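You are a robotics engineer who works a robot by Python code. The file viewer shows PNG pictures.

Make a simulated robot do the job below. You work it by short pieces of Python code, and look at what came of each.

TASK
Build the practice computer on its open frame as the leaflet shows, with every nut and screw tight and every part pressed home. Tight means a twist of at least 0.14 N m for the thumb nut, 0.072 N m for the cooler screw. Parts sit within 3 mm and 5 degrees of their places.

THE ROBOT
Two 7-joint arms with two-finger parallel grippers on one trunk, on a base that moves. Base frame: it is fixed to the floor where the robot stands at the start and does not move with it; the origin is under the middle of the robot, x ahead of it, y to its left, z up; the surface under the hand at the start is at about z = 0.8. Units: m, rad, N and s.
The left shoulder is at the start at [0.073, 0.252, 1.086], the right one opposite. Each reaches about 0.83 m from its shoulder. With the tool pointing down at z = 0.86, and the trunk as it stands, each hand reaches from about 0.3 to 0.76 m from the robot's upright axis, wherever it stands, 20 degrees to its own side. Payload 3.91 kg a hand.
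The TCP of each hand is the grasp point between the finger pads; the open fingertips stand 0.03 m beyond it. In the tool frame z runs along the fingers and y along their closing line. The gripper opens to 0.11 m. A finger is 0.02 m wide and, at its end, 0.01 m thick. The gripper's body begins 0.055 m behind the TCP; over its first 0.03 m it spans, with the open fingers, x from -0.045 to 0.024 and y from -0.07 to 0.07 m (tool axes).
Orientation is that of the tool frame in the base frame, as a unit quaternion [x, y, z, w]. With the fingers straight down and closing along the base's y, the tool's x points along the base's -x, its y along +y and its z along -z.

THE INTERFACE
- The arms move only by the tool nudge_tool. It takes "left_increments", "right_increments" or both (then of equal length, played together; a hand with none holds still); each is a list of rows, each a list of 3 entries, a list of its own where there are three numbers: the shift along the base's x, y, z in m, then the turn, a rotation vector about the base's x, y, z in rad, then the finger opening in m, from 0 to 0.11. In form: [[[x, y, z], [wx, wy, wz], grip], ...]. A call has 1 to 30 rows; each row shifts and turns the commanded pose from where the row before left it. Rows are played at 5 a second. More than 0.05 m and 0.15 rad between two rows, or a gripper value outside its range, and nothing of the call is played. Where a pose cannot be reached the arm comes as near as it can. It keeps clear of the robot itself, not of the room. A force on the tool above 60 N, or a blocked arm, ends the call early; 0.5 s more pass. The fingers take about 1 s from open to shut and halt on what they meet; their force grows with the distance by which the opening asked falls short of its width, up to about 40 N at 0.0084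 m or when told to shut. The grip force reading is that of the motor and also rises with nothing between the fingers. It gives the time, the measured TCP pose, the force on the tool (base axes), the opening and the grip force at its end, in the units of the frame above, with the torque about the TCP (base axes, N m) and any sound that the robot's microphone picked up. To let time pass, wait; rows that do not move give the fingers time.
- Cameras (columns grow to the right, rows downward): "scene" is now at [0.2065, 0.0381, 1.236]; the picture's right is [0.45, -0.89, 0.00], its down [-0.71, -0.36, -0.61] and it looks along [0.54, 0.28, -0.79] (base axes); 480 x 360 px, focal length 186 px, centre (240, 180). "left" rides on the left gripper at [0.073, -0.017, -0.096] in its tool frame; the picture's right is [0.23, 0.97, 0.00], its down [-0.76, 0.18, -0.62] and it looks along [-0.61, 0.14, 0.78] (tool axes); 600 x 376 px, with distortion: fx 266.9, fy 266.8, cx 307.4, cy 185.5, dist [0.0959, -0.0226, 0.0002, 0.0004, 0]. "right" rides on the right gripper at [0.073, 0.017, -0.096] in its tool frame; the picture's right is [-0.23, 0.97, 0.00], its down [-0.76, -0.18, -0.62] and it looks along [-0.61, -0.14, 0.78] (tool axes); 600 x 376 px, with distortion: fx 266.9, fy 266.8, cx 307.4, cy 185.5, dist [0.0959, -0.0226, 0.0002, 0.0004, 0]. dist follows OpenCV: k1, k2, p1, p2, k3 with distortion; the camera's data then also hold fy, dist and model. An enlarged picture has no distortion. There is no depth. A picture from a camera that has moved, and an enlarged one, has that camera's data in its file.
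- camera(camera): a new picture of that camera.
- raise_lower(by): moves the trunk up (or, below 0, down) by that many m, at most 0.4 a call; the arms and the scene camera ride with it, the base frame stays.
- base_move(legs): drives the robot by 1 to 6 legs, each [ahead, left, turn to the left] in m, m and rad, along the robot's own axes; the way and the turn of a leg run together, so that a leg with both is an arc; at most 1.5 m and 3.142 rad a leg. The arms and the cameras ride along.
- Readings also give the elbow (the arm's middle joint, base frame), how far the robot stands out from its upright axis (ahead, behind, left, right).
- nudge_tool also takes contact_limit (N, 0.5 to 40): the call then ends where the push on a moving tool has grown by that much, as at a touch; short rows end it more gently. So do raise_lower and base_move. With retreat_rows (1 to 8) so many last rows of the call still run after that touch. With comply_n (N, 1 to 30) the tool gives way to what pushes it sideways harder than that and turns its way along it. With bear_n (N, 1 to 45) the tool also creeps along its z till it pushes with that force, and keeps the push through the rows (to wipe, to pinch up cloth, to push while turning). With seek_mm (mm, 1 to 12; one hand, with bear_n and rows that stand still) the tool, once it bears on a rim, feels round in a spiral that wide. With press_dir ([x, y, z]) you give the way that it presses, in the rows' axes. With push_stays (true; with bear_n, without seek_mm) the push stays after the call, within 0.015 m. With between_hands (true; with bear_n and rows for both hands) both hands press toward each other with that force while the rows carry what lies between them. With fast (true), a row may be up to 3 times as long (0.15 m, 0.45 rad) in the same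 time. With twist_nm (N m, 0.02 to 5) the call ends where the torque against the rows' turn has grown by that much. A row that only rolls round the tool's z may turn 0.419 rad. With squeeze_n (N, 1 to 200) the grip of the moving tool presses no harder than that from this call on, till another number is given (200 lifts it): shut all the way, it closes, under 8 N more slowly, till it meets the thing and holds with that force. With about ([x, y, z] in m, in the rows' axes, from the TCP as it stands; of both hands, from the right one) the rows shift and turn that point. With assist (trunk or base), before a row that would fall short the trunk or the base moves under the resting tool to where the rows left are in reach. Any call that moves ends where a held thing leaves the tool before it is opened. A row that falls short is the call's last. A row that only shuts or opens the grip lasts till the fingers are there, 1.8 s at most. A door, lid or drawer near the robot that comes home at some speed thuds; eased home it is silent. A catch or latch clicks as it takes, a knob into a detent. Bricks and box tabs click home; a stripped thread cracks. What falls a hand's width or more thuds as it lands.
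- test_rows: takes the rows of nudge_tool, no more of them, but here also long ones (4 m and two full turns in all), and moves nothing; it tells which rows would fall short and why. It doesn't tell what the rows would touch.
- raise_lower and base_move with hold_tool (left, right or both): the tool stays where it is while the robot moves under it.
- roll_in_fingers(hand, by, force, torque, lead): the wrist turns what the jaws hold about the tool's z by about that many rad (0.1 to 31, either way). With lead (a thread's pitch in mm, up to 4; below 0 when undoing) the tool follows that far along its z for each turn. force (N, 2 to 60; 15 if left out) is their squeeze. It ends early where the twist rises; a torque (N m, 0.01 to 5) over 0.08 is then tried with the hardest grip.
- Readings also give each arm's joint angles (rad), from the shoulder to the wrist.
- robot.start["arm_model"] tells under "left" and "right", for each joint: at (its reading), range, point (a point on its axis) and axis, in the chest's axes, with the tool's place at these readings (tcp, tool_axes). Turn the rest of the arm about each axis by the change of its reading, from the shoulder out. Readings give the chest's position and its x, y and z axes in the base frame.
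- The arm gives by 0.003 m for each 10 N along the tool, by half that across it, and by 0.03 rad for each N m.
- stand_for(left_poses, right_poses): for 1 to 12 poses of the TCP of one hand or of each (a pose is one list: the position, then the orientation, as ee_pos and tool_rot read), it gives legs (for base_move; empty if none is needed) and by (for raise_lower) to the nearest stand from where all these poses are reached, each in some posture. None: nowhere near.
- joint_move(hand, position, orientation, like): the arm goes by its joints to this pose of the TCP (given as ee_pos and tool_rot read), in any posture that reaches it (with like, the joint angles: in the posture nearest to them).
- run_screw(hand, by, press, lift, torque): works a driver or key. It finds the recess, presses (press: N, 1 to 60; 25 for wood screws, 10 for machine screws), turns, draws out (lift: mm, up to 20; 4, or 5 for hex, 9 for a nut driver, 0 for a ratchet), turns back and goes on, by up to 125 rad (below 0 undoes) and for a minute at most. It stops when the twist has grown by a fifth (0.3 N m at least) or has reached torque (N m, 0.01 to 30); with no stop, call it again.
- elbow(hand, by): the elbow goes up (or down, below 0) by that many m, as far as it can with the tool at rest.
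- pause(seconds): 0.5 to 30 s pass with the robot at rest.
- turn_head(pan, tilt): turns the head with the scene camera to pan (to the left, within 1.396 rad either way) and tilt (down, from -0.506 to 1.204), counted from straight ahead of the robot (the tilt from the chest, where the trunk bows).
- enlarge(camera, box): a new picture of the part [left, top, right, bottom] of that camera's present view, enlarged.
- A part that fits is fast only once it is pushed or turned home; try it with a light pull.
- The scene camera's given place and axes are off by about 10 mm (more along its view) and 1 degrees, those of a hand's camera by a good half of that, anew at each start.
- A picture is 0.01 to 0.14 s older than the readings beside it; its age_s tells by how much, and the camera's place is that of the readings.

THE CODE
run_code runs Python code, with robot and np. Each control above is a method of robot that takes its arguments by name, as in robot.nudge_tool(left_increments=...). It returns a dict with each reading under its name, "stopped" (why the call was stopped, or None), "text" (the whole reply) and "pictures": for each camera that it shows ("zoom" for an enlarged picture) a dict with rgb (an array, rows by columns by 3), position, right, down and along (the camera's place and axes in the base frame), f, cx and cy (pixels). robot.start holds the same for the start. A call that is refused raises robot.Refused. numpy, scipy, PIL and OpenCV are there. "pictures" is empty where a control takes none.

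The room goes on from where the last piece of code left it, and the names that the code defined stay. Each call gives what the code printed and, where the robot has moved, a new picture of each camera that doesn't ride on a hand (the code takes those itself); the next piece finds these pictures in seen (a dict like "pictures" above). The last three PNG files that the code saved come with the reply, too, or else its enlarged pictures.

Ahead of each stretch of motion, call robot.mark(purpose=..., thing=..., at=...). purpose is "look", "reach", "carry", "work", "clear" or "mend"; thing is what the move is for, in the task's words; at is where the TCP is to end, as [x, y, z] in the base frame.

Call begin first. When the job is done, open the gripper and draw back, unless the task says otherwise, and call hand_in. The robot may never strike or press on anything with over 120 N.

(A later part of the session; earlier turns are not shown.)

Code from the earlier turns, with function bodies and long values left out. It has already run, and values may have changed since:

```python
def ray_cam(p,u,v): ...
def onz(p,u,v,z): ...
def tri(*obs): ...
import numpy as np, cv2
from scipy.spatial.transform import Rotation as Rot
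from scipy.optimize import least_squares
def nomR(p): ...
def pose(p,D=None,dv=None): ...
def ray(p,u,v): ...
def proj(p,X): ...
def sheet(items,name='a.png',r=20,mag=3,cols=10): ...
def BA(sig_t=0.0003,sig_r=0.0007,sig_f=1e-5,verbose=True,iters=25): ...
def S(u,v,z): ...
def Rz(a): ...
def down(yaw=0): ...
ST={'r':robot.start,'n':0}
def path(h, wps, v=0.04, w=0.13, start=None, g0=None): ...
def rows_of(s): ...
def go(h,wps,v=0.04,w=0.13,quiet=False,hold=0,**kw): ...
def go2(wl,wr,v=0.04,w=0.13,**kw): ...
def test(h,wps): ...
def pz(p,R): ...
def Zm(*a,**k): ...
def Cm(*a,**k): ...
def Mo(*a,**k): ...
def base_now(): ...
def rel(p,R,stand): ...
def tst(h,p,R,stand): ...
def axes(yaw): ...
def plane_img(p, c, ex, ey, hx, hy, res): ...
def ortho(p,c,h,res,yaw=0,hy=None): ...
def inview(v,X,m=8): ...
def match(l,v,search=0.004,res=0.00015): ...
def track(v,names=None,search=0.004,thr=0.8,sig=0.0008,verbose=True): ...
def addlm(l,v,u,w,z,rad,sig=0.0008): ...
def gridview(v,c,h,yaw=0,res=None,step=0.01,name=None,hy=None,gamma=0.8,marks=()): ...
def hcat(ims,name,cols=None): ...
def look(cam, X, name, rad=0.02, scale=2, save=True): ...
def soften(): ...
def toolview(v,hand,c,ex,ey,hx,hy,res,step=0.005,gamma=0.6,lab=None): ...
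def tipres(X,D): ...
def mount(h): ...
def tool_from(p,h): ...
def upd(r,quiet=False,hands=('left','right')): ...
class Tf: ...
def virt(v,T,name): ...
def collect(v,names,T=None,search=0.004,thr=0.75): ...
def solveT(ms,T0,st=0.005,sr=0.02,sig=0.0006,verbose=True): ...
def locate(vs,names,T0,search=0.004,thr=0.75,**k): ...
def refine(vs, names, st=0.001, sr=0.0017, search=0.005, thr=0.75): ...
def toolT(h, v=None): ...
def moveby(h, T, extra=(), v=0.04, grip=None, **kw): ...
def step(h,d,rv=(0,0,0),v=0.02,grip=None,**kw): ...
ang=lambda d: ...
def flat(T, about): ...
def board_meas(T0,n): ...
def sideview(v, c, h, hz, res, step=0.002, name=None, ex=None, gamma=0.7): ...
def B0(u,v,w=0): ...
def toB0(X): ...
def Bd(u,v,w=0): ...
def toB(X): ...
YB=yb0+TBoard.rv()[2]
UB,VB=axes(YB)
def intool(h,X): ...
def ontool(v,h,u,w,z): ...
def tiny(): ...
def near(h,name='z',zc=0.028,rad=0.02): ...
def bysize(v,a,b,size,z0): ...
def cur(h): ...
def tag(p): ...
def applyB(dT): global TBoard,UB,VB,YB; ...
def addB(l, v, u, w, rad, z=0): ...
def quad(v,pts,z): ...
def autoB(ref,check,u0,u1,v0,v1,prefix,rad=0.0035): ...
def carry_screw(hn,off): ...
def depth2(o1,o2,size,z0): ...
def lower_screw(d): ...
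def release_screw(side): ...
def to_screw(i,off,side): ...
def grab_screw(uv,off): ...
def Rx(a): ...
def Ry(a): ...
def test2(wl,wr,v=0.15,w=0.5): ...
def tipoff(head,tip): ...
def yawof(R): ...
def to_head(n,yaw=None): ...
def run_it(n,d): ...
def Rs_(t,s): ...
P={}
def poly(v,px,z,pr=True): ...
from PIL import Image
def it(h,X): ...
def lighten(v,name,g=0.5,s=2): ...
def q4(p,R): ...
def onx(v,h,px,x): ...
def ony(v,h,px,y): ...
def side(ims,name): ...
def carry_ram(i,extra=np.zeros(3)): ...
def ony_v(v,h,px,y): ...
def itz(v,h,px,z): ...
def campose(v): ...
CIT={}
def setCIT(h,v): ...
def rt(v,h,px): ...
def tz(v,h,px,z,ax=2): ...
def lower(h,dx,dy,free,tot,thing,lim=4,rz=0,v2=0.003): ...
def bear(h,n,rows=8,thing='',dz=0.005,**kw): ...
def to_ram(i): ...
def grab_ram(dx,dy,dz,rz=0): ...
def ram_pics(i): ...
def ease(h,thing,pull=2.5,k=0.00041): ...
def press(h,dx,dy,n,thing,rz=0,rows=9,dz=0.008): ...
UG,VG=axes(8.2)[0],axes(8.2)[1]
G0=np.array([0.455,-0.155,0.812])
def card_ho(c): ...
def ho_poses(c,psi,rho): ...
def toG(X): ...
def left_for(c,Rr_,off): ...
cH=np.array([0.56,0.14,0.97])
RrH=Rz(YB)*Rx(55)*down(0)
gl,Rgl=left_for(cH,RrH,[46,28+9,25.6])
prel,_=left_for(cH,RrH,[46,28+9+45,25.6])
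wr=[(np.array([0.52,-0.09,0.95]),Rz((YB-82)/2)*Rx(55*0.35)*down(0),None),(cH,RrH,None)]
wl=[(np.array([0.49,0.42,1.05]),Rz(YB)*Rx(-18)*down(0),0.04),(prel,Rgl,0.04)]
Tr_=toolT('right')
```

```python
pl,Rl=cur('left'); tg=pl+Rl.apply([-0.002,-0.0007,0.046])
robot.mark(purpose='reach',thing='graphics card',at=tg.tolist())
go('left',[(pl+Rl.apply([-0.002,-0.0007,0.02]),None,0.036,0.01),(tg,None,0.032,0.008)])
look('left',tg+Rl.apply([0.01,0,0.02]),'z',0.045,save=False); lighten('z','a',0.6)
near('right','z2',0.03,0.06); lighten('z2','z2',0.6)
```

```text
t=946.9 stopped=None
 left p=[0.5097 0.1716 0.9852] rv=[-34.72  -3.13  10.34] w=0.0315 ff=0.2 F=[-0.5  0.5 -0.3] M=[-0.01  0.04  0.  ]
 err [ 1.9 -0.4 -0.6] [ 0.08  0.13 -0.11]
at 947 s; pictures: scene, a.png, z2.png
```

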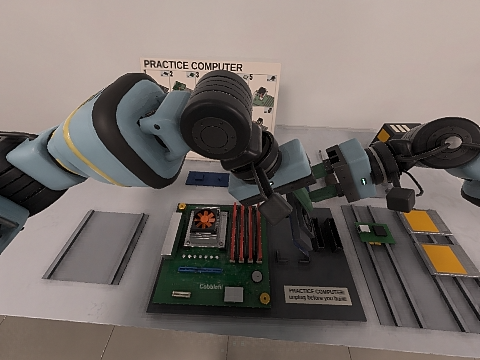

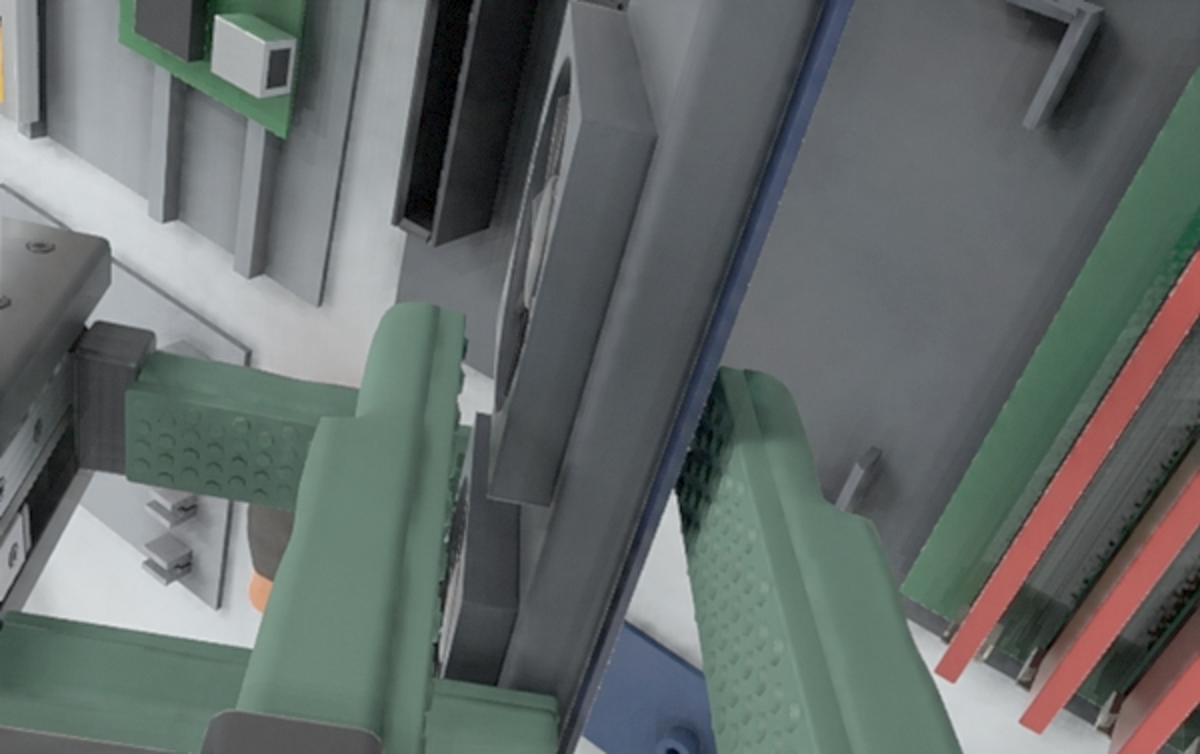

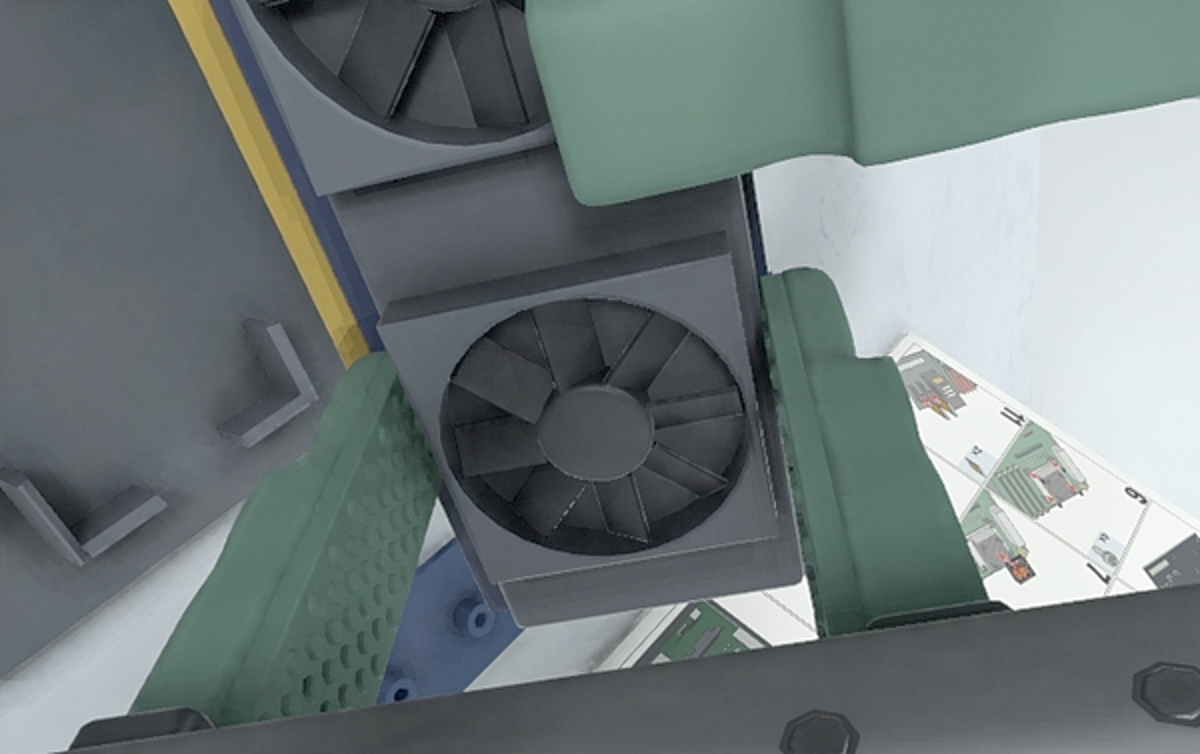

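```python
for z in (13,15,17):
    Q=[tz('z','left',q,z) for q in [(582,120),(489,498),(656,136),(549,505)]]; print(z,Q,Q[0][0]-Q[1][0],'pcb',[tz('z','left',q,z-4) for q in [(857,3),(576,750)]])
step('left',[0,0,0],grip=0.0,squeeze_n=200); print(ST['r']['right_wrist_force'],ST['r']['right_moment'])
pl,Rl=cur('left')
look('left',pl+Rl.apply([0.01,0,0.02]),'z',0.045,save=False); lighten('z','a',0.6)
near('right','z2',0.03,0.06); lighten('z2','z2',0.6)
```

```text
13 [array([ 41.74, -10.27,  13.  ]), array([ -4.78, -10.08,  13.  ]), array([41.84, -2.88, 13.  ]), array([-4.19, -2.75, 13.  ])] 46.52 pcb [array([58.13, 10.2 ,  9.  ]), array([-42.44,  10.11,   9.  ])]
15 [array([ 41.11, -10.05,  15.  ]), array([-6.25, -9.86, 15.  ]), array([41.22, -2.52, 15.  ]), array([-5.65, -2.39, 15.  ])] 47.36 pcb [array([57.8 , 10.82, 11.  ]), array([-44.69,  10.73,  11.  ])]
17 [array([40.49, -9.83, 17.  ]), array([-7.73, -9.63, 17.  ]), array([40.6 , -2.17, 17.  ]), array([-7.11, -2.03, 17.  ])] 48.22 pcb [array([57.46, 11.44, 13.  ]), array([-46.93,  11.34,  13.  ])]
t=947.7 stopped=None
 left p=[0.5097 0.1718 0.9851] rv=[-34.68  -3.12  10.37] w=0.0201 ff=40.0 F=[-0.3  0.8 -0.3] M=[ 0.03 -0.01  0.01]
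 >> left_mean force: [-0.34, 0.18, 0.14] | right_mean force: [0.21, -0.41, -1.58]
 err [ 0.1  0.2 -0.1] [0.04 0.03 0.03]
[1.0, -0.4, -1.6] [-0.05, -0.06, -0.01]
at 948 s; pictures: scene, a.png, z2.png
```

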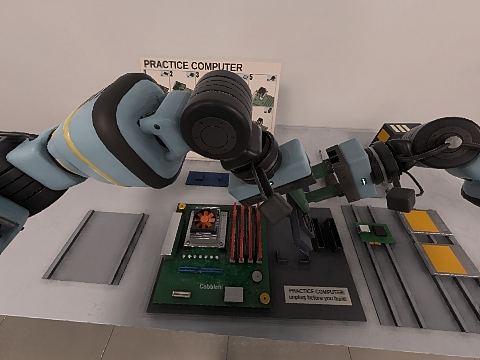

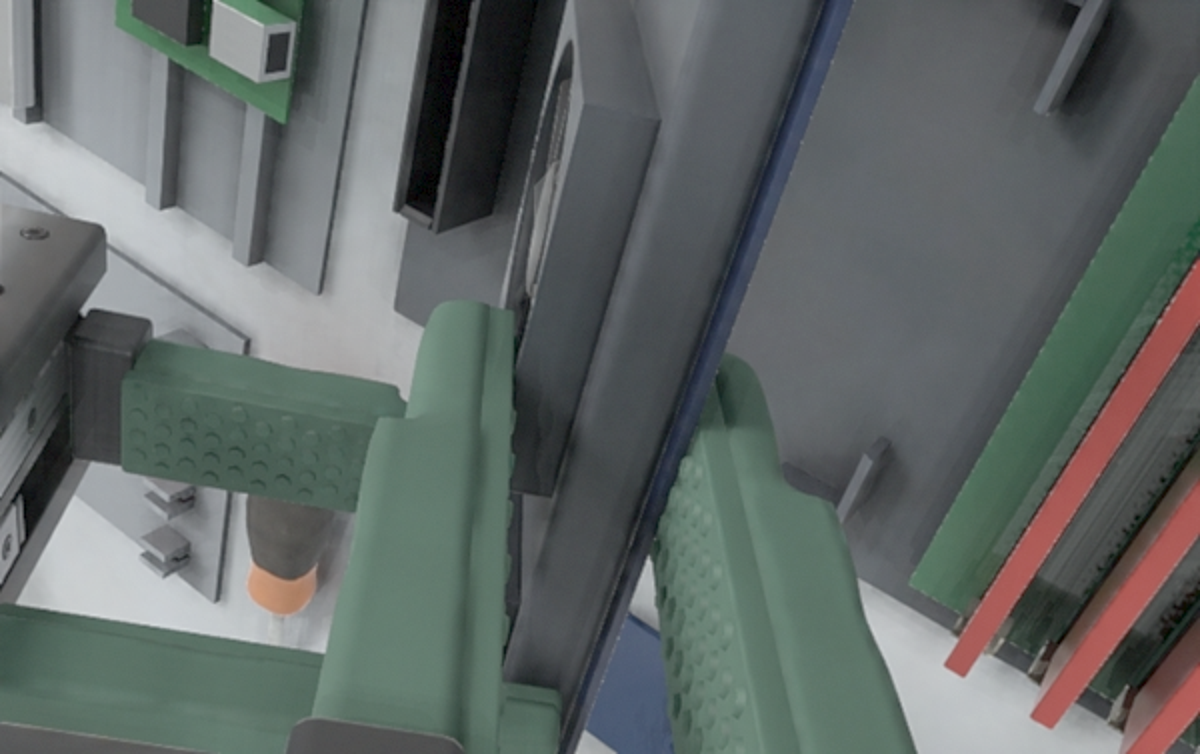

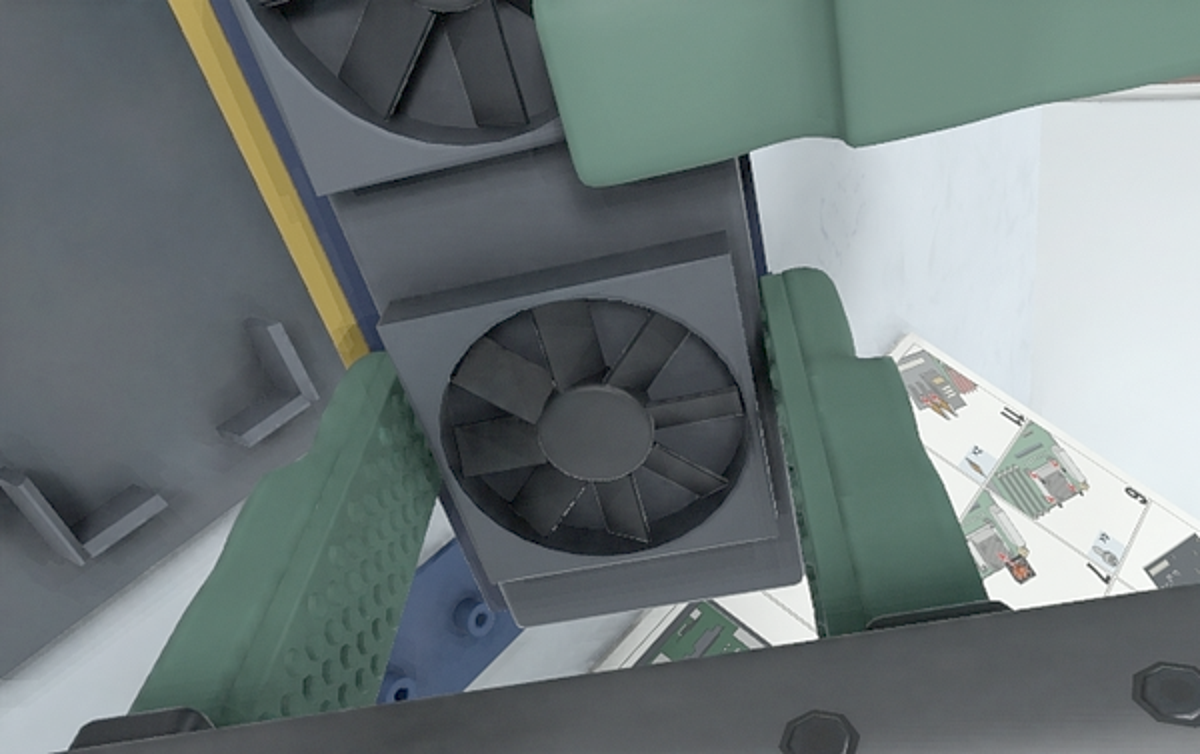

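```python
def Si_(q,z): return onz('Si',q[0]/2-.25,q[1]/2-.25,z)
print('pcb',[toG(Si_(q,0.8115)) for q in [(255,268),(571,288),(666,485),(325,463)]])
print('tab',[toG(Si_(q,0.8115)) for q in [(401,488),(446,490),(457,491),(519,495)]])
print('chip bot',[toG(Si_(q,0.8115)) for q in [(421,313),(463,407),(566,414)]]); print('chip top',[[toG(Si_(q,z)) for q in [(438,302),(540,306),(583,403),(478,398)]] for z in (0.8165,0.8175)])
print('port bot',[toG(Si_(q,0.8115)) for q in [(274,319),(297,383),(381,386)]]); print('port top',[[toG(Si_(q,z)) for q in [(301,297),(381,300),(410,364),(324,360)]] for z in (0.8225,0.8245)])
print('rails',[toG(Si_(q,0.81)) for q in [(377,470),(400,490),(557,483),(591,484),(222,90),(247,91),(388,100),(412,101)]])
print(tri(('Si',666/2,485/2),('Rf',307,312)),tri(('Si',571/2,288/2),('Rf',460,277)),tri(('Si',583/2,403/2),('Rf',307,259)))
gridview('Sj',Bd(30,140,9),0.06,YB,0.00012,0.005,'a',hy=0.04,gamma=0.6)
```

```text
pcb [array([171.74, 105.76, 811.5 ]), array([172.08,  26.22, 811.5 ]), array([120.22,  26.67, 811.5 ]), array([119.66, 106.39, 811.5 ])]
tab [array([114.71,  90.45, 811.5 ]), array([115.01,  79.89, 811.5 ]), array([114.96,  77.36, 811.5 ]), array([115.07,  62.96, 811.5 ])]
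chip bot [array([161.93,  67.69, 811.5 ]), array([136.78,  67.29, 811.5 ]), array([136.82,  42.7 , 811.5 ])]
chip top [[array([162.54,  65.93, 816.5 ]), array([163.36,  40.55, 816.5 ]), array([137.5 ,  41.33, 816.5 ]), array([136.89,  66.43, 816.5 ])], [array([161.97,  66.7 , 817.5 ]), array([162.79,  41.37, 817.5 ]), array([136.98,  42.16, 817.5 ]), array([136.38,  67.19, 817.5 ])]]
port bot [array([157.38, 105.76, 811.5 ]), array([140.12, 105.96, 811.5 ]), array([140.88,  85.41, 811.5 ])]
port top [[array([157.9 , 104.24, 822.5 ]), array([158.58,  84.54, 822.5 ]), array([141.56,  83.97, 822.5 ]), array([141.05, 104.56, 822.5 ])], [array([156.76, 105.6 , 824.5 ]), array([157.43,  86.  , 824.5 ]), array([140.49,  85.43, 824.5 ]), array([139.98, 105.92, 824.5 ])]]
rails [array([119.52,  93.48, 810.  ]), array([114.87,  89.83, 810.  ]), array([119.46,  51.41, 810.  ]), array([119.82,  43.34, 810.  ]), array([228.46,  95.47, 810.  ]), array([228.66,  88.58, 810.  ]), array([228.63,  50.25, 810.  ]), array([228.81,  43.67, 810.  ])]
(array([ 0.5703, -0.1114,  0.8111]), array([0.0004, 0.0004])) (array([ 0.6214, -0.1041,  0.8115]), array([0.0004, 0.0004])) (array([ 0.5841, -0.0933,  0.8181]), array([0.0001, 0.0001]))
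at 948 s; pictures: a.png
```

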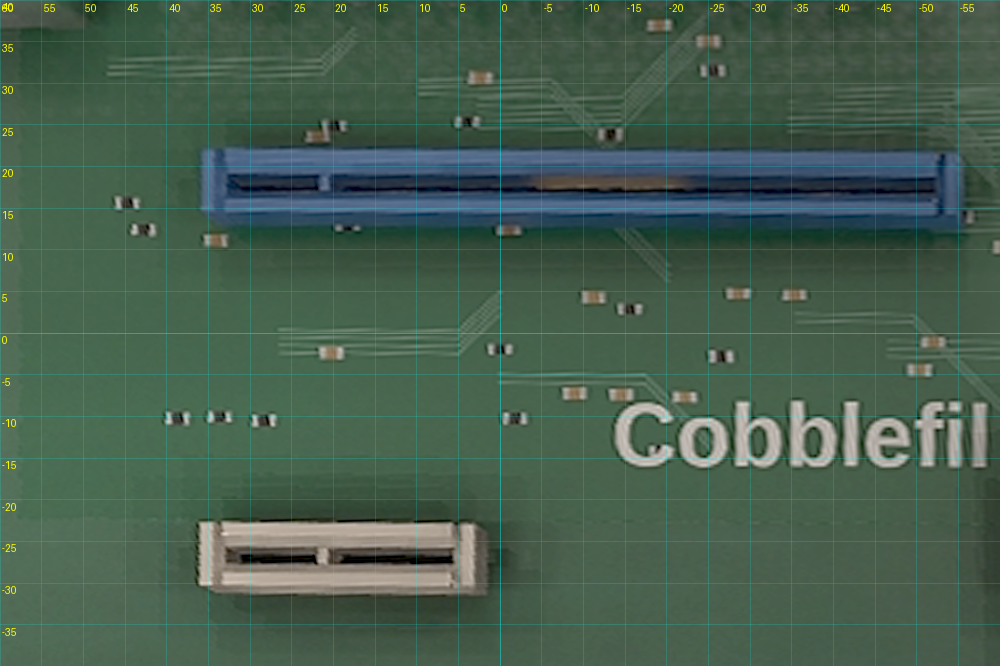

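```python
gN=G0+UG*0.1495+VG*0.051; gN[2]=0.8445
pr,Rr=cur('right'); pl,Rl=cur('left')
back=pr+Rr.apply([0,0,-0.05])
stop=Bd(62,130.5,0); stop[2]=0.965
RL=down(YB-90)
wl=[(pl+[-0.01,0.04,0.015],Rz(YB-15)*Rx(-22)*down(0),None),(stop+[0.012,-0.03,0.02],Rz(YB-70)*Rx(-3)*down(0),None),(stop,RL,None,0.015)]
wr=[(back+[0.01,-0.05,0.0],Rz(-15)*Rx(35)*down(0),0.05),(gN+[0,0.01,0.075],down(-75),0.04),(gN+[0,0,0.03],down(-81.8),0.038,0.015)]
print(test2([(pl,Rl,None)]+wl,[(back,Rr,0.066)]+wr))
robot.mark(purpose='clear',thing='graphics card',at=back.tolist())
go('right',[(pr+Rr.apply([0,0,-0.0002]),None,0.066,0.0001),(back,None,0.066,0.015)])
pl,Rl=cur('left'); print(ST['r']['left_wrist_force'],ST['r']['left_moment'],ST['r']['left_width'])
look('left',pl+Rl.apply([0.01,0,0.02]),'z',0.045,save=False); lighten('z','a',0.6)
Mo('right','Rm',2,region=(100,0,500,260),show=False); tiny(); lighten('z','a',0.6); lighten('Rm','b',0.6,s=1)
```

```text
every row is in reach
t=949.5 stopped=None
 right p=[0.5679 0.1007 0.9973] rv=[54.9   5.23  9.46] w=0.0662 ff=0.0 F=[-0.4  0.1 -0.4] M=[-0.02 -0.01  0.02]
 err [-1.4  0.8  0.7] [ 0.04 -0.03 -0.04]
[0.2, -0.6, 0.0] [0.05, 0.03, 0.01] 0.0201
at 950 s; pictures: scene, tiny.png, a.png, b.png
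```

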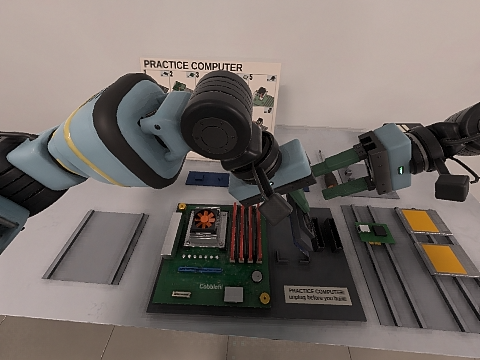

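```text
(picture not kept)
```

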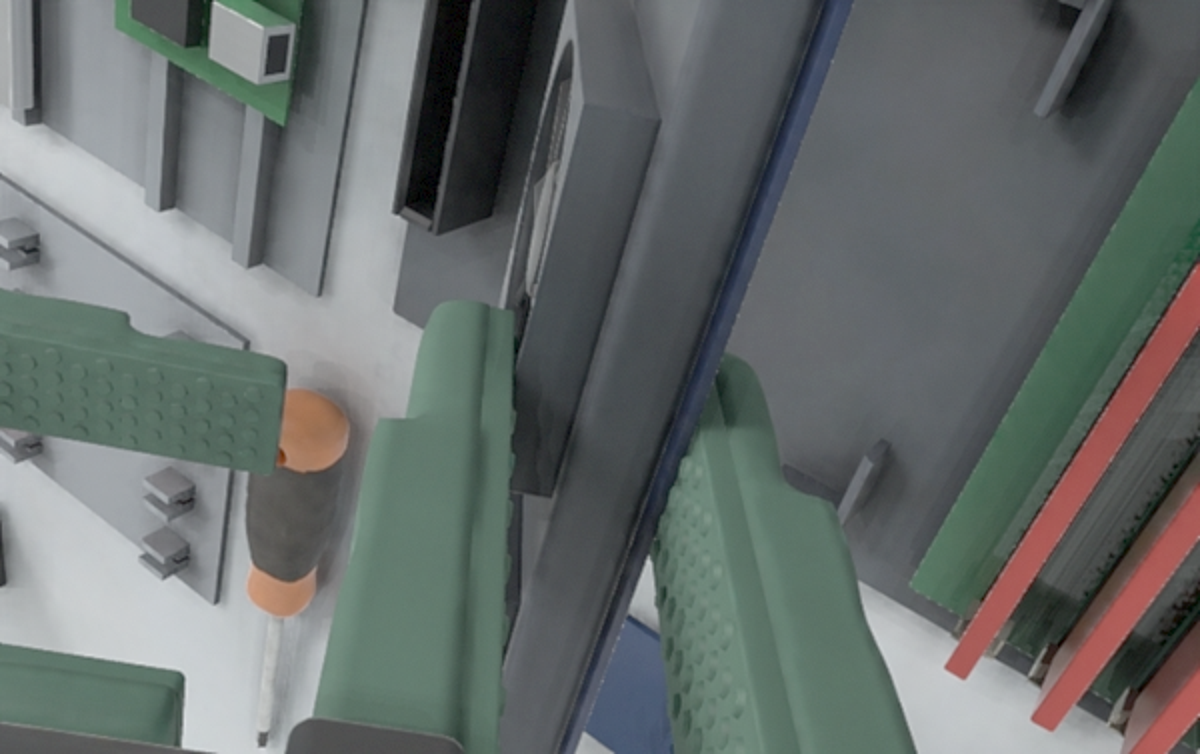

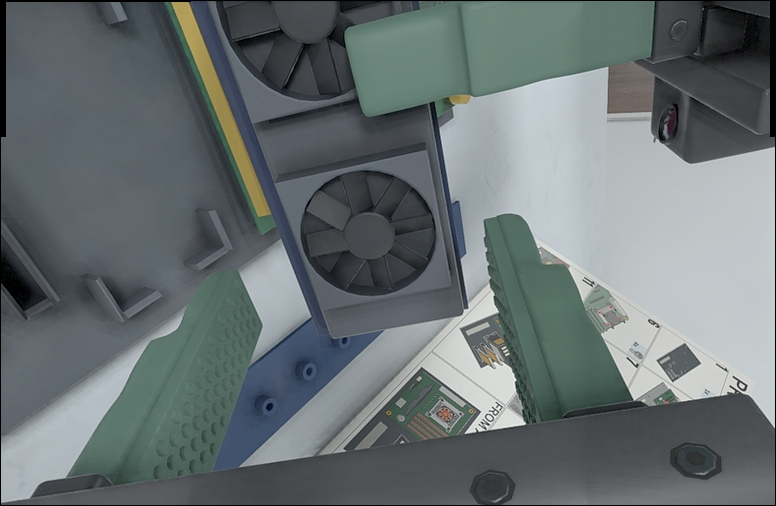

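```python
robot.mark(purpose='carry',thing='graphics card',at=stop.tolist())
go2(wl,wr,v=0.035,w=0.11)
print(ST['r']['left_joint angles'])
Mo('left','Lg',3,region=(120,0,520,260),show=False); tiny()
lighten('Lg','a',0.6,s=1)
look('scene',Bd(48,115,50),'zs',0.09,save=False); lighten('zs','b',0.6)
```

```text
t=954.2 stopped=None
 left p=[0.423  0.3238 0.9639] rv=[ -0.49   0.09 -79.68] w=0.0201 ff=40.1 F=[ 0.9  0.2 -1.1] M=[ 0.01 -0.01  0.05]
 right p=[ 0.5961 -0.0826  0.8739] rv=[  0.12   0.03 -81.72] w=0.0378 ff=0.1 F=[-0.1 -0.4 -0.8] M=[0.01 0.   0.01]
 err left [-0.3  0.2 -1.1] [-0.29  0.35 -0.25]
 err right [ 0.4  0.6 -0.6] [ 0.1  -0.05  0.08]
[2.089, 0.438, -1.342, 2.208, 1.703, -1.752, 0.173]
at 954 s; pictures: scene, tiny.png, a.png, b.png
```

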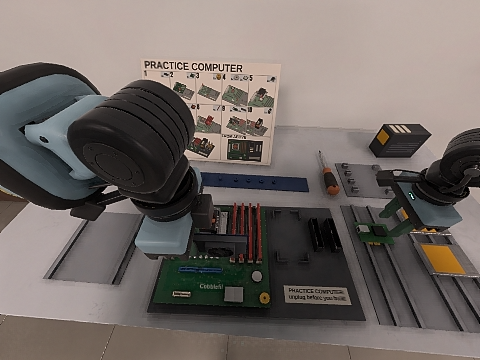

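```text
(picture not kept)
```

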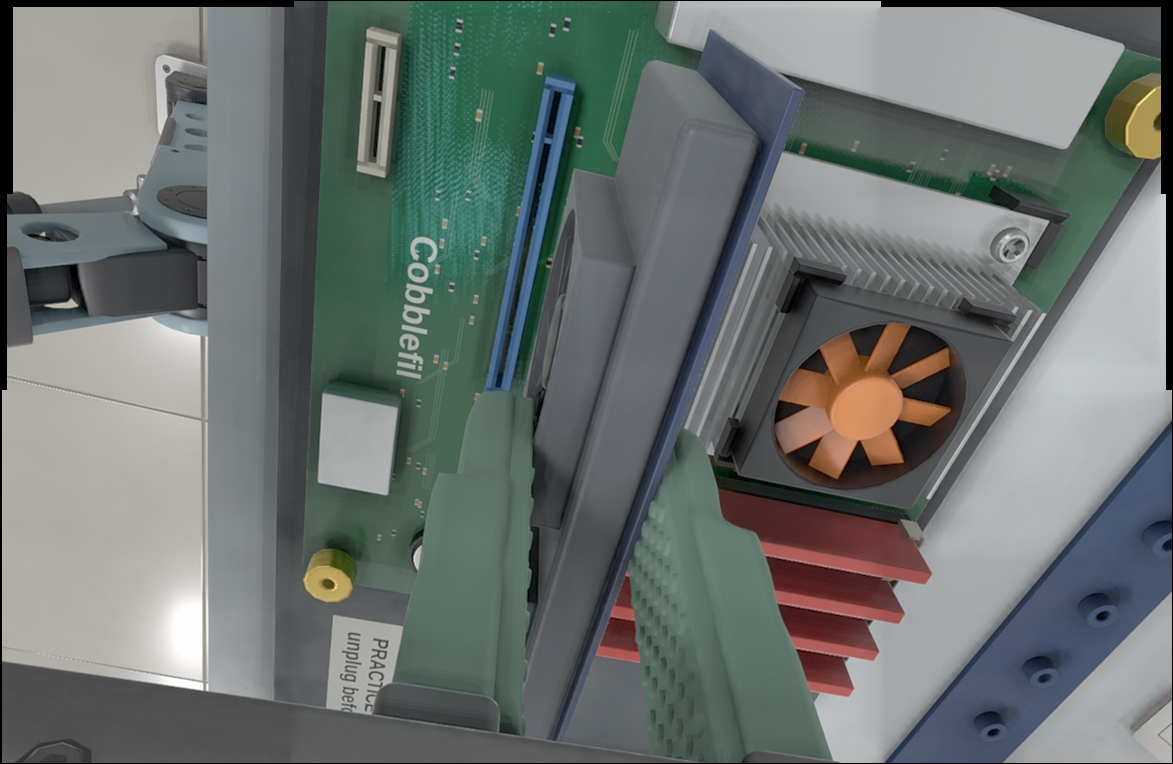

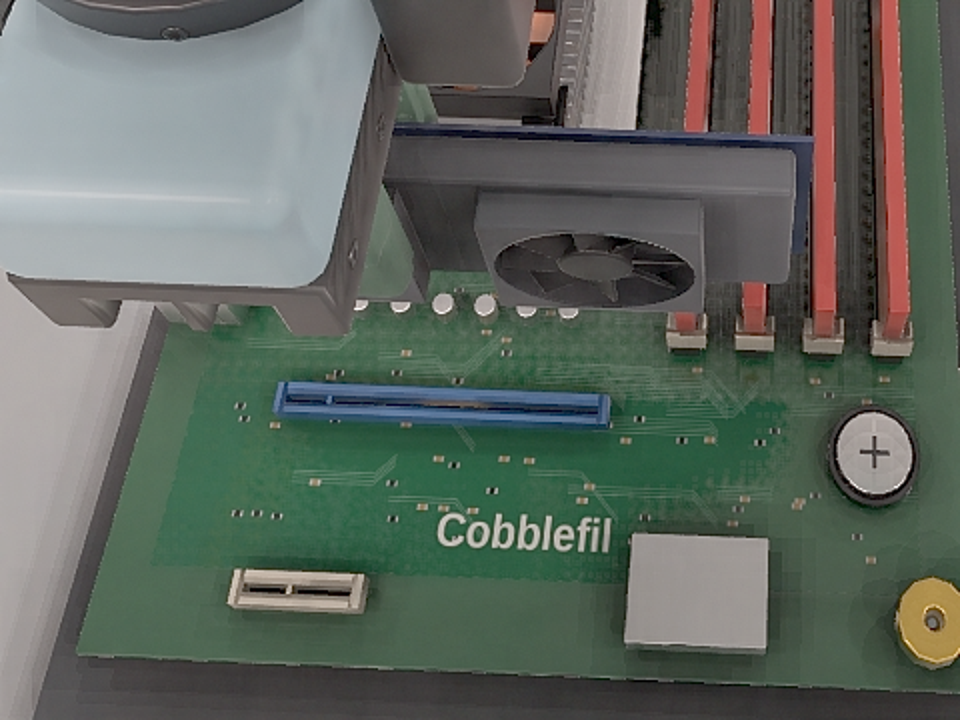

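```python
Mo('left','Lh',6,region=(230,0,400,145),show=False); tiny()
lighten('Lh','a',0.65,s=1)
look('scene',Bd(30,140,9),'zs',0.02,save=False); lighten('zs','b',0.6)
```

```text
at 954 s; pictures: tiny.png, a.png, b.png
```

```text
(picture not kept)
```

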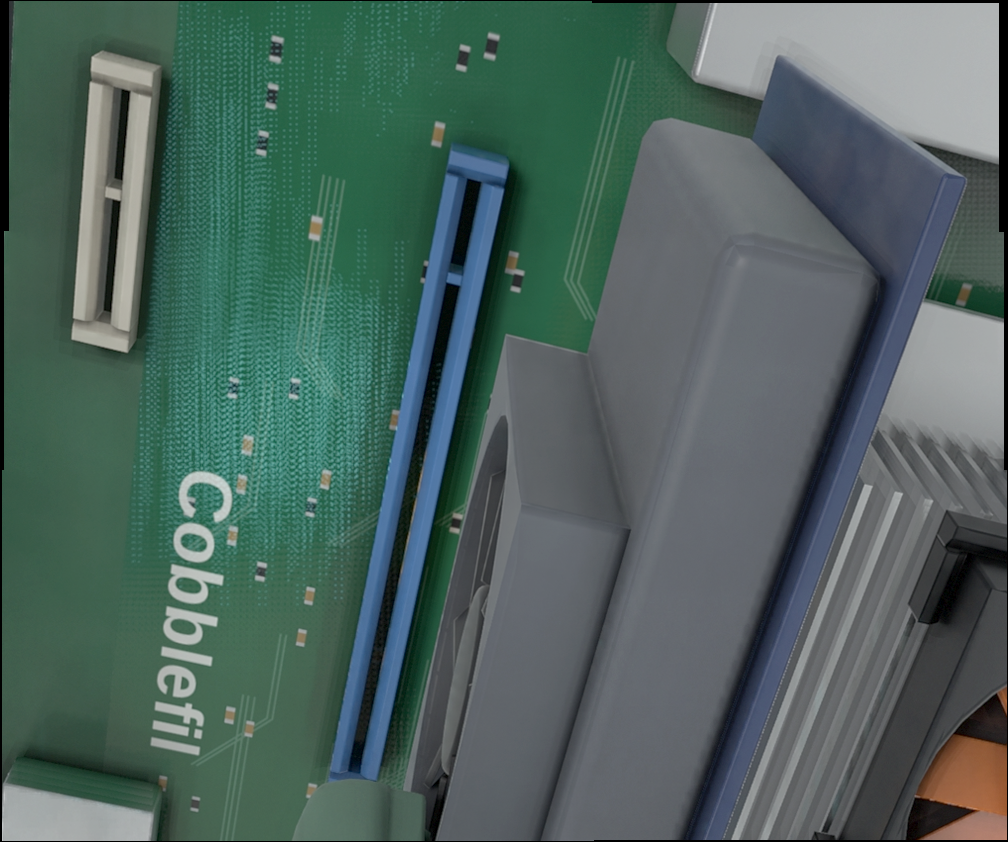

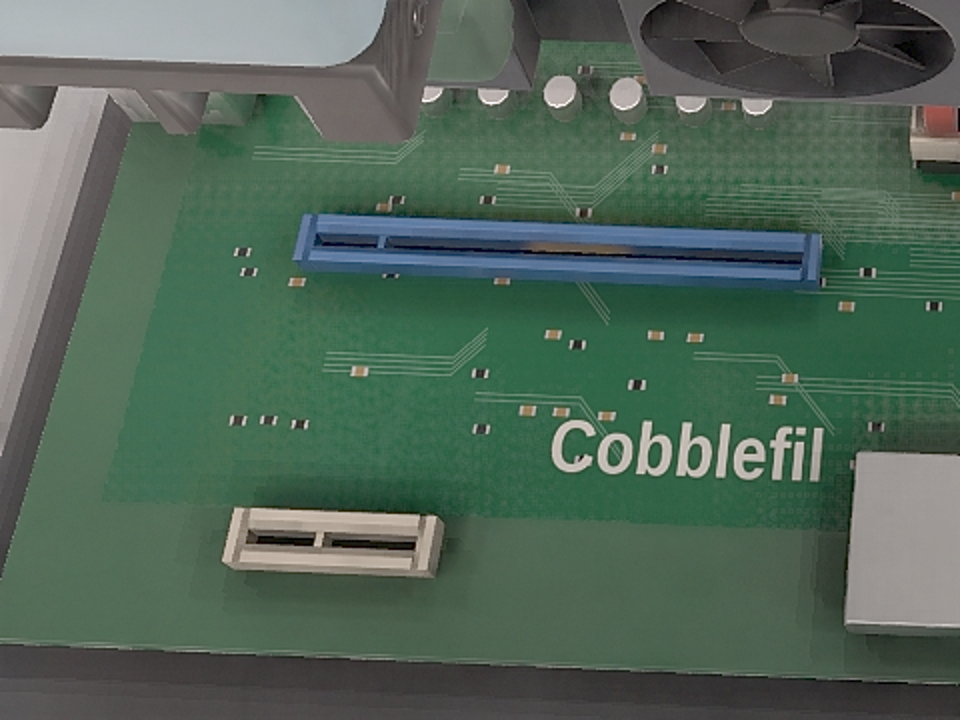

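```python
prs=[((277,49),(238,420)),((272,96),(269,420)),((262,143),(300,424)),((316,228),(360,371)),((463,58),(249,272)),((492,46),(242,252)),((438,134),(297,282)),((295,388),(481,373)),((234,388),(481,429)),((326,480),(554,335)),((310,596),(656,336)),((301,637),(695,338)),((249,728),(790,378)),((230,715),(778,400)),((455,278),(383,241)),((114,192),(320,538))]
# similarity between the two at board height gives the hand's true height
zb=0.8230
A_=np.array([onz('Lh',*a,zb)[:2] for a,b in prs[:14]]); B_=np.array([onz('zs',*b,zb)[:2] for a,b in prs[:14]])
def sim2(A_,B_):
    a=(A_-A_.mean(0))@[1,1j]; b=(B_-B_.mean(0))@[1,1j]; k=(a.conj()@b)/(a.conj()@a); return abs(k),np.degrees(np.angle(k)),(B_.mean(0)-A_.mean(0))*1000,np.abs(k*a-b).max()*1000
print(sim2(A_,B_))
for a,b in prs[::3]+prs[14:]:
    X_,e_=tri(('Lh',*a),('zs',*b)); print(toB(X_).round(2),it('left',X_),(e_*1000).round(2))
print('card',[tz('Lh','left',q,8.9,1) for q in [(947,175),(778,56),(690,840)]],[tz('Lh','left',q,10.5,1) for q in [(966,180),(785,57),(722,840)]])
print('fan',[tz('Lh','left',q,-10.5,1) for q in [(522,503),(506,336),(437,840)]])
```

```text
(np.float64(1.0029242379767123), np.float64(-0.05664671300561143), array([1.0947, 0.9805]), np.float64(0.17369029701264868))
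[ 20.68 180.67   3.11] [ 50.23 -40.29 138.18] [0.27 0.27]
[ 28.7  162.01   2.8 ] [ 31.61 -32.2  138.51] [0.36 0.36]
[ 42.15 176.05   3.17] [ 45.7  -18.8  137.99] [0.39 0.39]
[ 35.4  130.03   2.32] [ -0.35 -25.34 139.06] [0.37 0.37]
[29.98 88.78  1.98] [-41.62 -30.58 139.6 ] [0.5 0.5]
[  3.22 161.49   8.28] [ 30.95 -57.71 133.21] [0.35 0.35]
[ 47.8 161.2   8.3] [ 30.86 -13.12 132.88] [0.5 0.5]
[  3.22 161.49   8.28] [ 30.95 -57.71 133.21] [0.35 0.35]
card [array([66.78,  8.9 , 11.02]), array([66.73,  8.9 , 75.94]), array([18.77,  8.9 , 14.98])] [array([66.67, 10.5 , 12.34]), array([66.53, 10.5 , 81.1 ]), array([20.79, 10.5 , 12.12])]
fan [array([ 41.44, -10.5 ,  14.78]), array([ 40.84, -10.5 ,  63.82]), array([ 13.84, -10.5 ,  15.85])]
at 954 s; pictures: none, as the robot has not moved
```

```python
zb=0.8226-0.0003   # height of part tops as seen from this pose
LMK={i:onz('Lh',*a,zb) for i,(a,b) in enumerate(prs[:14])}
KB=onz('Lh',455,278,zb+0.0058); KW=onz('Lh',114,192,zb+0.0058)
g1,g2=onz('Lh',474,186,zb+0.004),onz('Lh',359,760,zb+0.004); e1,e2=onz('Lh',447,170,zb+0.0075),onz('Lh',332,772,zb+0.0075); f1,f2=onz('Lh',505,186,zb+0.0075),onz('Lh',378,778,zb+0.0075)
yw=lambda a,b: np.degrees(np.arctan2(*(a-b)[[1,0]]))-90
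print(toB(KB),toB(KW),yw(g1,g2),yw(e1,e2),yw(f1,f2),[toB(q).round(2) for q in (g1,g2,e1,e2,f1,f2)])
print([toB(onz('Lh',*q,zb+0.0075)).round(2) for q in [(89,80),(73,320),(153,92),(131,330)]])
```

```text
[ 47.4387 160.8711   5.4537] [  2.468  161.1197   5.4537] 10.607798303137557 10.550273443699481 10.385128841507893 [array([ 47.56, 171.62,   3.65]), array([47.62, 88.25,  3.65]), array([ 43.72, 173.15,   7.15]), array([43.69, 87.01,  7.15]), array([ 51.3 , 173.02,   7.15]), array([51.02, 87.6 ,  7.15])]
[array([ -1.32, 173.04,   7.15]), array([ -1.3 , 145.05,   7.15]), array([  6.51, 173.5 ,   7.15]), array([  6.39, 145.5 ,   7.15])]
at 954 s; pictures: none, as the robot has not moved
```

```python
KB=KB+UB*0.00005
YS=10.52; RS=down(YS-90)
TABg=np.array([0.0315,0.00955,0.0804])
tgt=KB-RS.apply(TABg); tgt[2]=0.8226+0.0125+0.0804
pl,Rl=cur('left')
robot.mark(purpose='carry',thing='graphics card',at=(tgt-[0,0,0.011]).tolist())
go('left',[(np.r_[tgt[:2]+0.003*UB[:2],pl[2]-0.022],RS,None,0.012),(tgt,RS,None,0.006)])
def lm_fit(v,h,obs,z0=0.8223):
    # obs: {i:px}; returns scale, yaw err, shift (true - seen) about the key
    A_=np.array([onz(v,*q,z0)[:2] for q in obs.values()]); B_=np.array([LMK[i][:2] for i in obs])
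    s_,a_,t_,e_=sim2(A_,B_); print('scale',round(s_,4),'rot',round(a_,2),'res',round(e_,2))
    return s_,a_,A_,B_
Mo('left','Lk',5,region=(190,0,400,150),show=False); tiny()
im=Image.fromarray((255*(P['Lk']['rgb']/255.)**0.65).astype(np.uint8)); from PIL import ImageDraw; dr=ImageDraw.Draw(im)
for i,X_ in LMK.items():
    u_,v_=proj('Lk',X_)[:2]; dr.text((u_+9,v_-5),str(i),fill=(255,255,0))
im.save('a.png'); look('scene',Bd(40,110,20),'zs',0.02,save=False); lighten('zs','b',0.6)
```

```text
t=956.4 stopped=None
 left p=[0.4001 0.3191 0.917 ] rv=[ -0.1   -0.13 -79.65] w=0.0201 ff=39.8 F=[ 0.3  0.5 -2.1] M=[ 0.02  0.01 -0.03]
 err [0.3 1.  1.5] [-0.15 -0.03 -0.17]
at 956 s; pictures: scene, tiny.png, a.png, b.png
```

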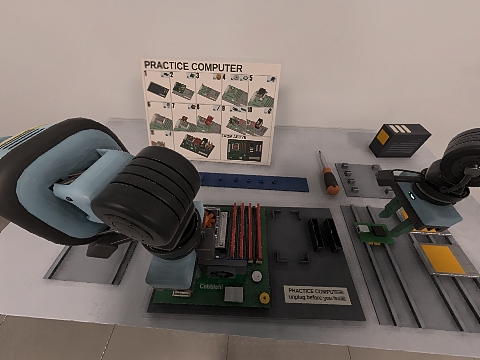

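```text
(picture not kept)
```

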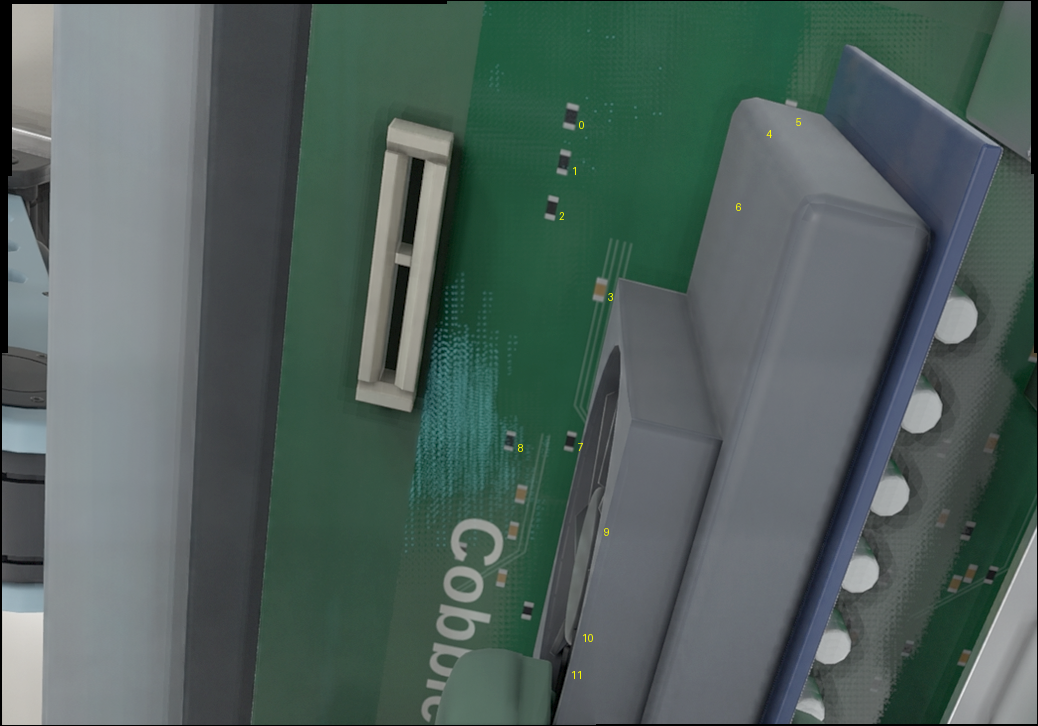

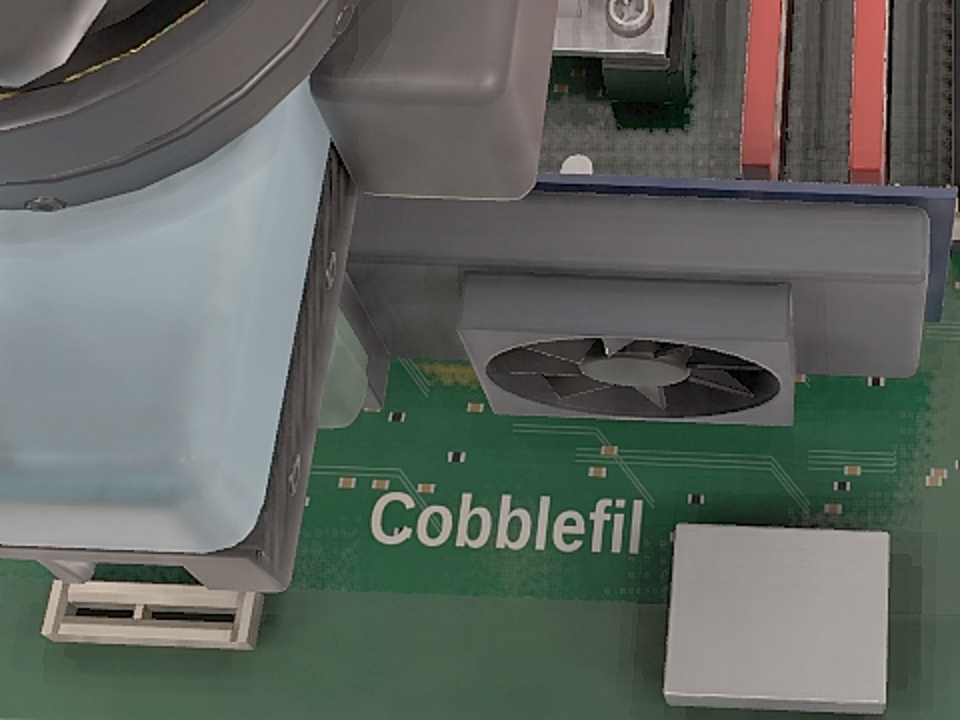

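```python
LMK[14]=onz('Lh',261,571,zb); LMK[15]=onz('Lh',233,536,zb); LMK[16]=onz('Lh',248,445,zb); LMK[17]=onz('Lh',242,484,zb); LMK['kw']=KW
def fitpose(v,h,obs,LMs=None):
    LMs=LMK if LMs is None else LMs
    p_,R_=cur(h); rays=[rt(v,h,q) for q in obs.values()]; Xs=[LMs[i] for i in obs]
    def res(x):
        Rn=Rz(x[3])*R_; out=[]
        for (o,d),X_ in zip(rays,Xs):
            o2=p_+x[:3]*1e-3+Rn.apply(o); d2=Rn.apply(d); out+=list(((o2+d2*(X_[2]-o2[2])/d2[2])-X_)[:2]*1000)
        return np.array(out+[x[2]*0.1])
    s_=least_squares(res,np.zeros(4)); print('pose corr',s_.x.round(2),'max res',np.abs(s_.fun).max().round(2))
    return p_+s_.x[:3]*1e-3,Rz(s_.x[3])*R_
pt,Rt=fitpose('Lk','left',{0:(571,116),1:(564,162),2:(552,208),3:(600,289),7:(570,441),8:(510,440),14:(527,611),15:(502,578),16:(521,494),17:(513,530),'kw':(404,259)})
N_=pt+Rt.apply(TABg); print('notch',toB(N_),'key',toB(KB),'yaw',yawof(Rt)+90, 'tool shift',Rt.inv().apply(KB-N_)*1000)
print([tz('Lk','left',q,10.5,1) for q in [(1002,150),(790,720)]],tz('Lk','left',(848,45),8.9,1))
# card's right end from scene
print([toB(onz('zs',*q,pt[2]-0.012)).round(2) for q in [(953,187),(545,173)]])
```

```text
pose corr [ 0.22 -0.92 -0.38 -0.02] max res 0.15
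notch [ 48.1039 160.6455  13.4589] key [ 47.4887 160.8711   5.4537] yaw 10.330072749464904 tool shift [ 0.2447 -0.617   8.0045]
[array([66.63, 10.5 , 12.27]), array([18.35, 10.5 , 12.4 ])] [66.94  8.9  74.53]
[array([49.8 , 33.5 , 81.94]), array([49.84, 94.46, 81.94])]
at 956 s; pictures: none, as the robot has not moved
```

```python
lower('left',0.25,-0.6,3,12,'graphics card',lim=7,rz=0.15,v2=0.002)
def lk_pic():
    Mo('left','Lk',5,region=(190,0,400,150),show=False); tiny()
    im=Image.fromarray((255*(P['Lk']['rgb']/255.)**0.65).astype(np.uint8)); dr=ImageDraw.Draw(im)
    for i,X_ in LMK.items():
        u_,v_=proj('Lk',X_)[:2]; dr.text((u_+9,v_-5),str(i),fill=(255,255,0))
    im.save('a.png')
lk_pic()
```

```text
t=958.0 stopped=None
 left p=[0.3997 0.3193 0.9063] rv=[  0.01  -0.21 -79.4 ] w=0.0201 ff=39.4 F=[1.1 0.3 1.7] M=[-0.11 -0.07 -0.04]
 err [0.2 0.  1.4] [ 0.04 -0.12  0.1 ]
went down 10.6
at 958 s; pictures: scene, tiny.png, a.png
```

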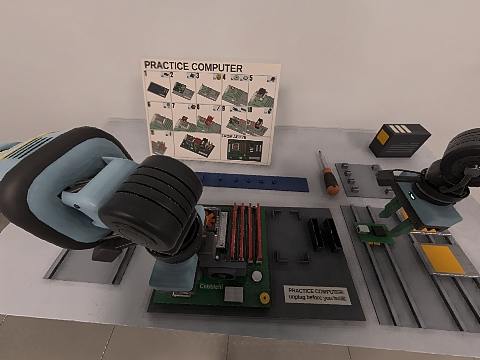

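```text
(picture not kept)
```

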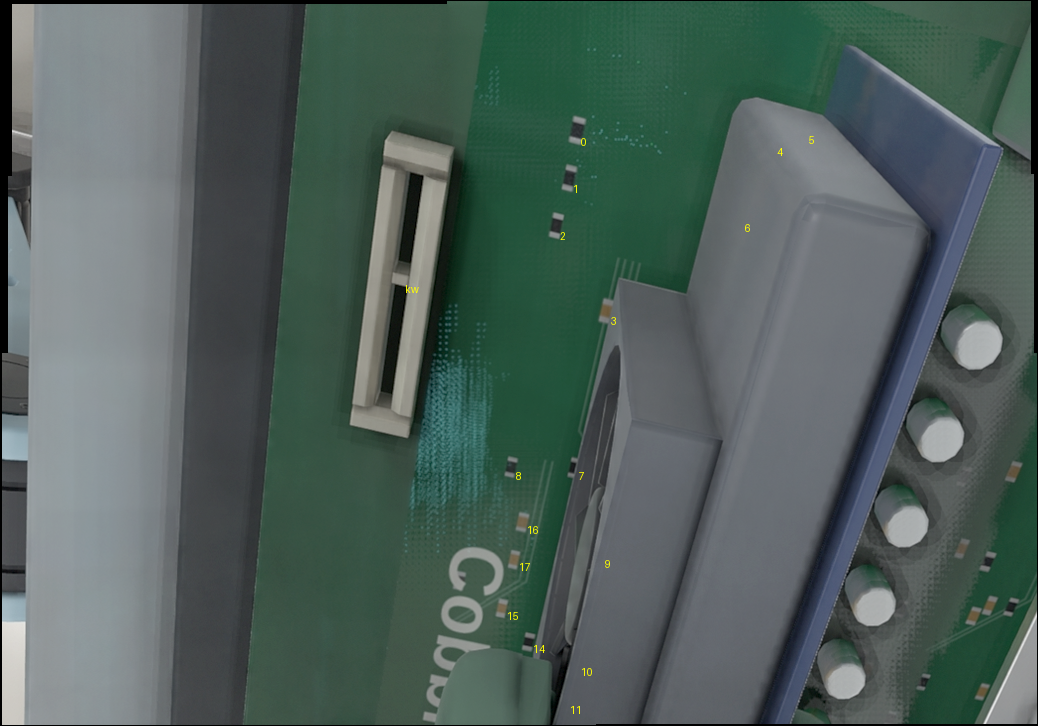

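```python
pt,Rt=fitpose('Lk','left',{0:(578,130),1:(570,178),2:(557,226),3:(607,311),8:(511,467),14:(528,642),15:(502,609),16:(522,522),17:(514,560),'kw':(401,278)})
N_=pt+Rt.apply(TABg); sh=Rt.inv().apply(KB-N_)*1000; print('notch',toB(N_),'yaw',yawof(Rt)+90,'tool shift',sh)
if np.abs(sh[:2]).max()<0.9 and sh[2]<0:
    ok=press('left',0,0,25,'graphics card',rows=9,dz=0.003); lk_pic()
    look('scene',Bd(40,110,20),'zs',0.02,save=False); lighten('zs','b',0.6)
```

```text
pose corr [-0.11 -1.32 -0.4   0.09] max res 0.11
notch [ 47.332  160.6099   2.8252] yaw 10.684550472091232 tool shift [ 0.2544  0.1633 -2.6288]
t=960.0 stopped=None
 left p=[0.4004 0.3179 0.9059] rv=[  0.19  -0.18 -79.32] w=0.0201 ff=39.8 F=[ 1.1  3.3 23.3] M=[0.03 0.18 0.  ]
 >> left_mean force: [2.05, 2.53, 20.87] | right_mean force: [0.01, 0.02, -0.09] | heard: snap
moved [ 0.6 -1.4 -0.4]
at 960 s; pictures: scene, tiny.png, a.png, b.png
```

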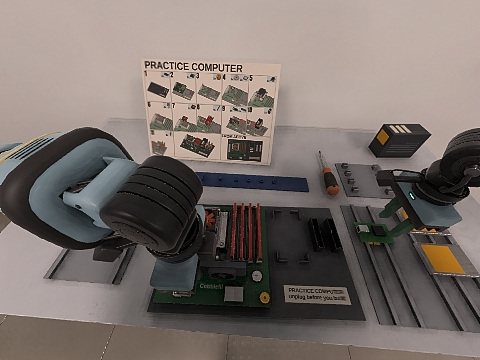

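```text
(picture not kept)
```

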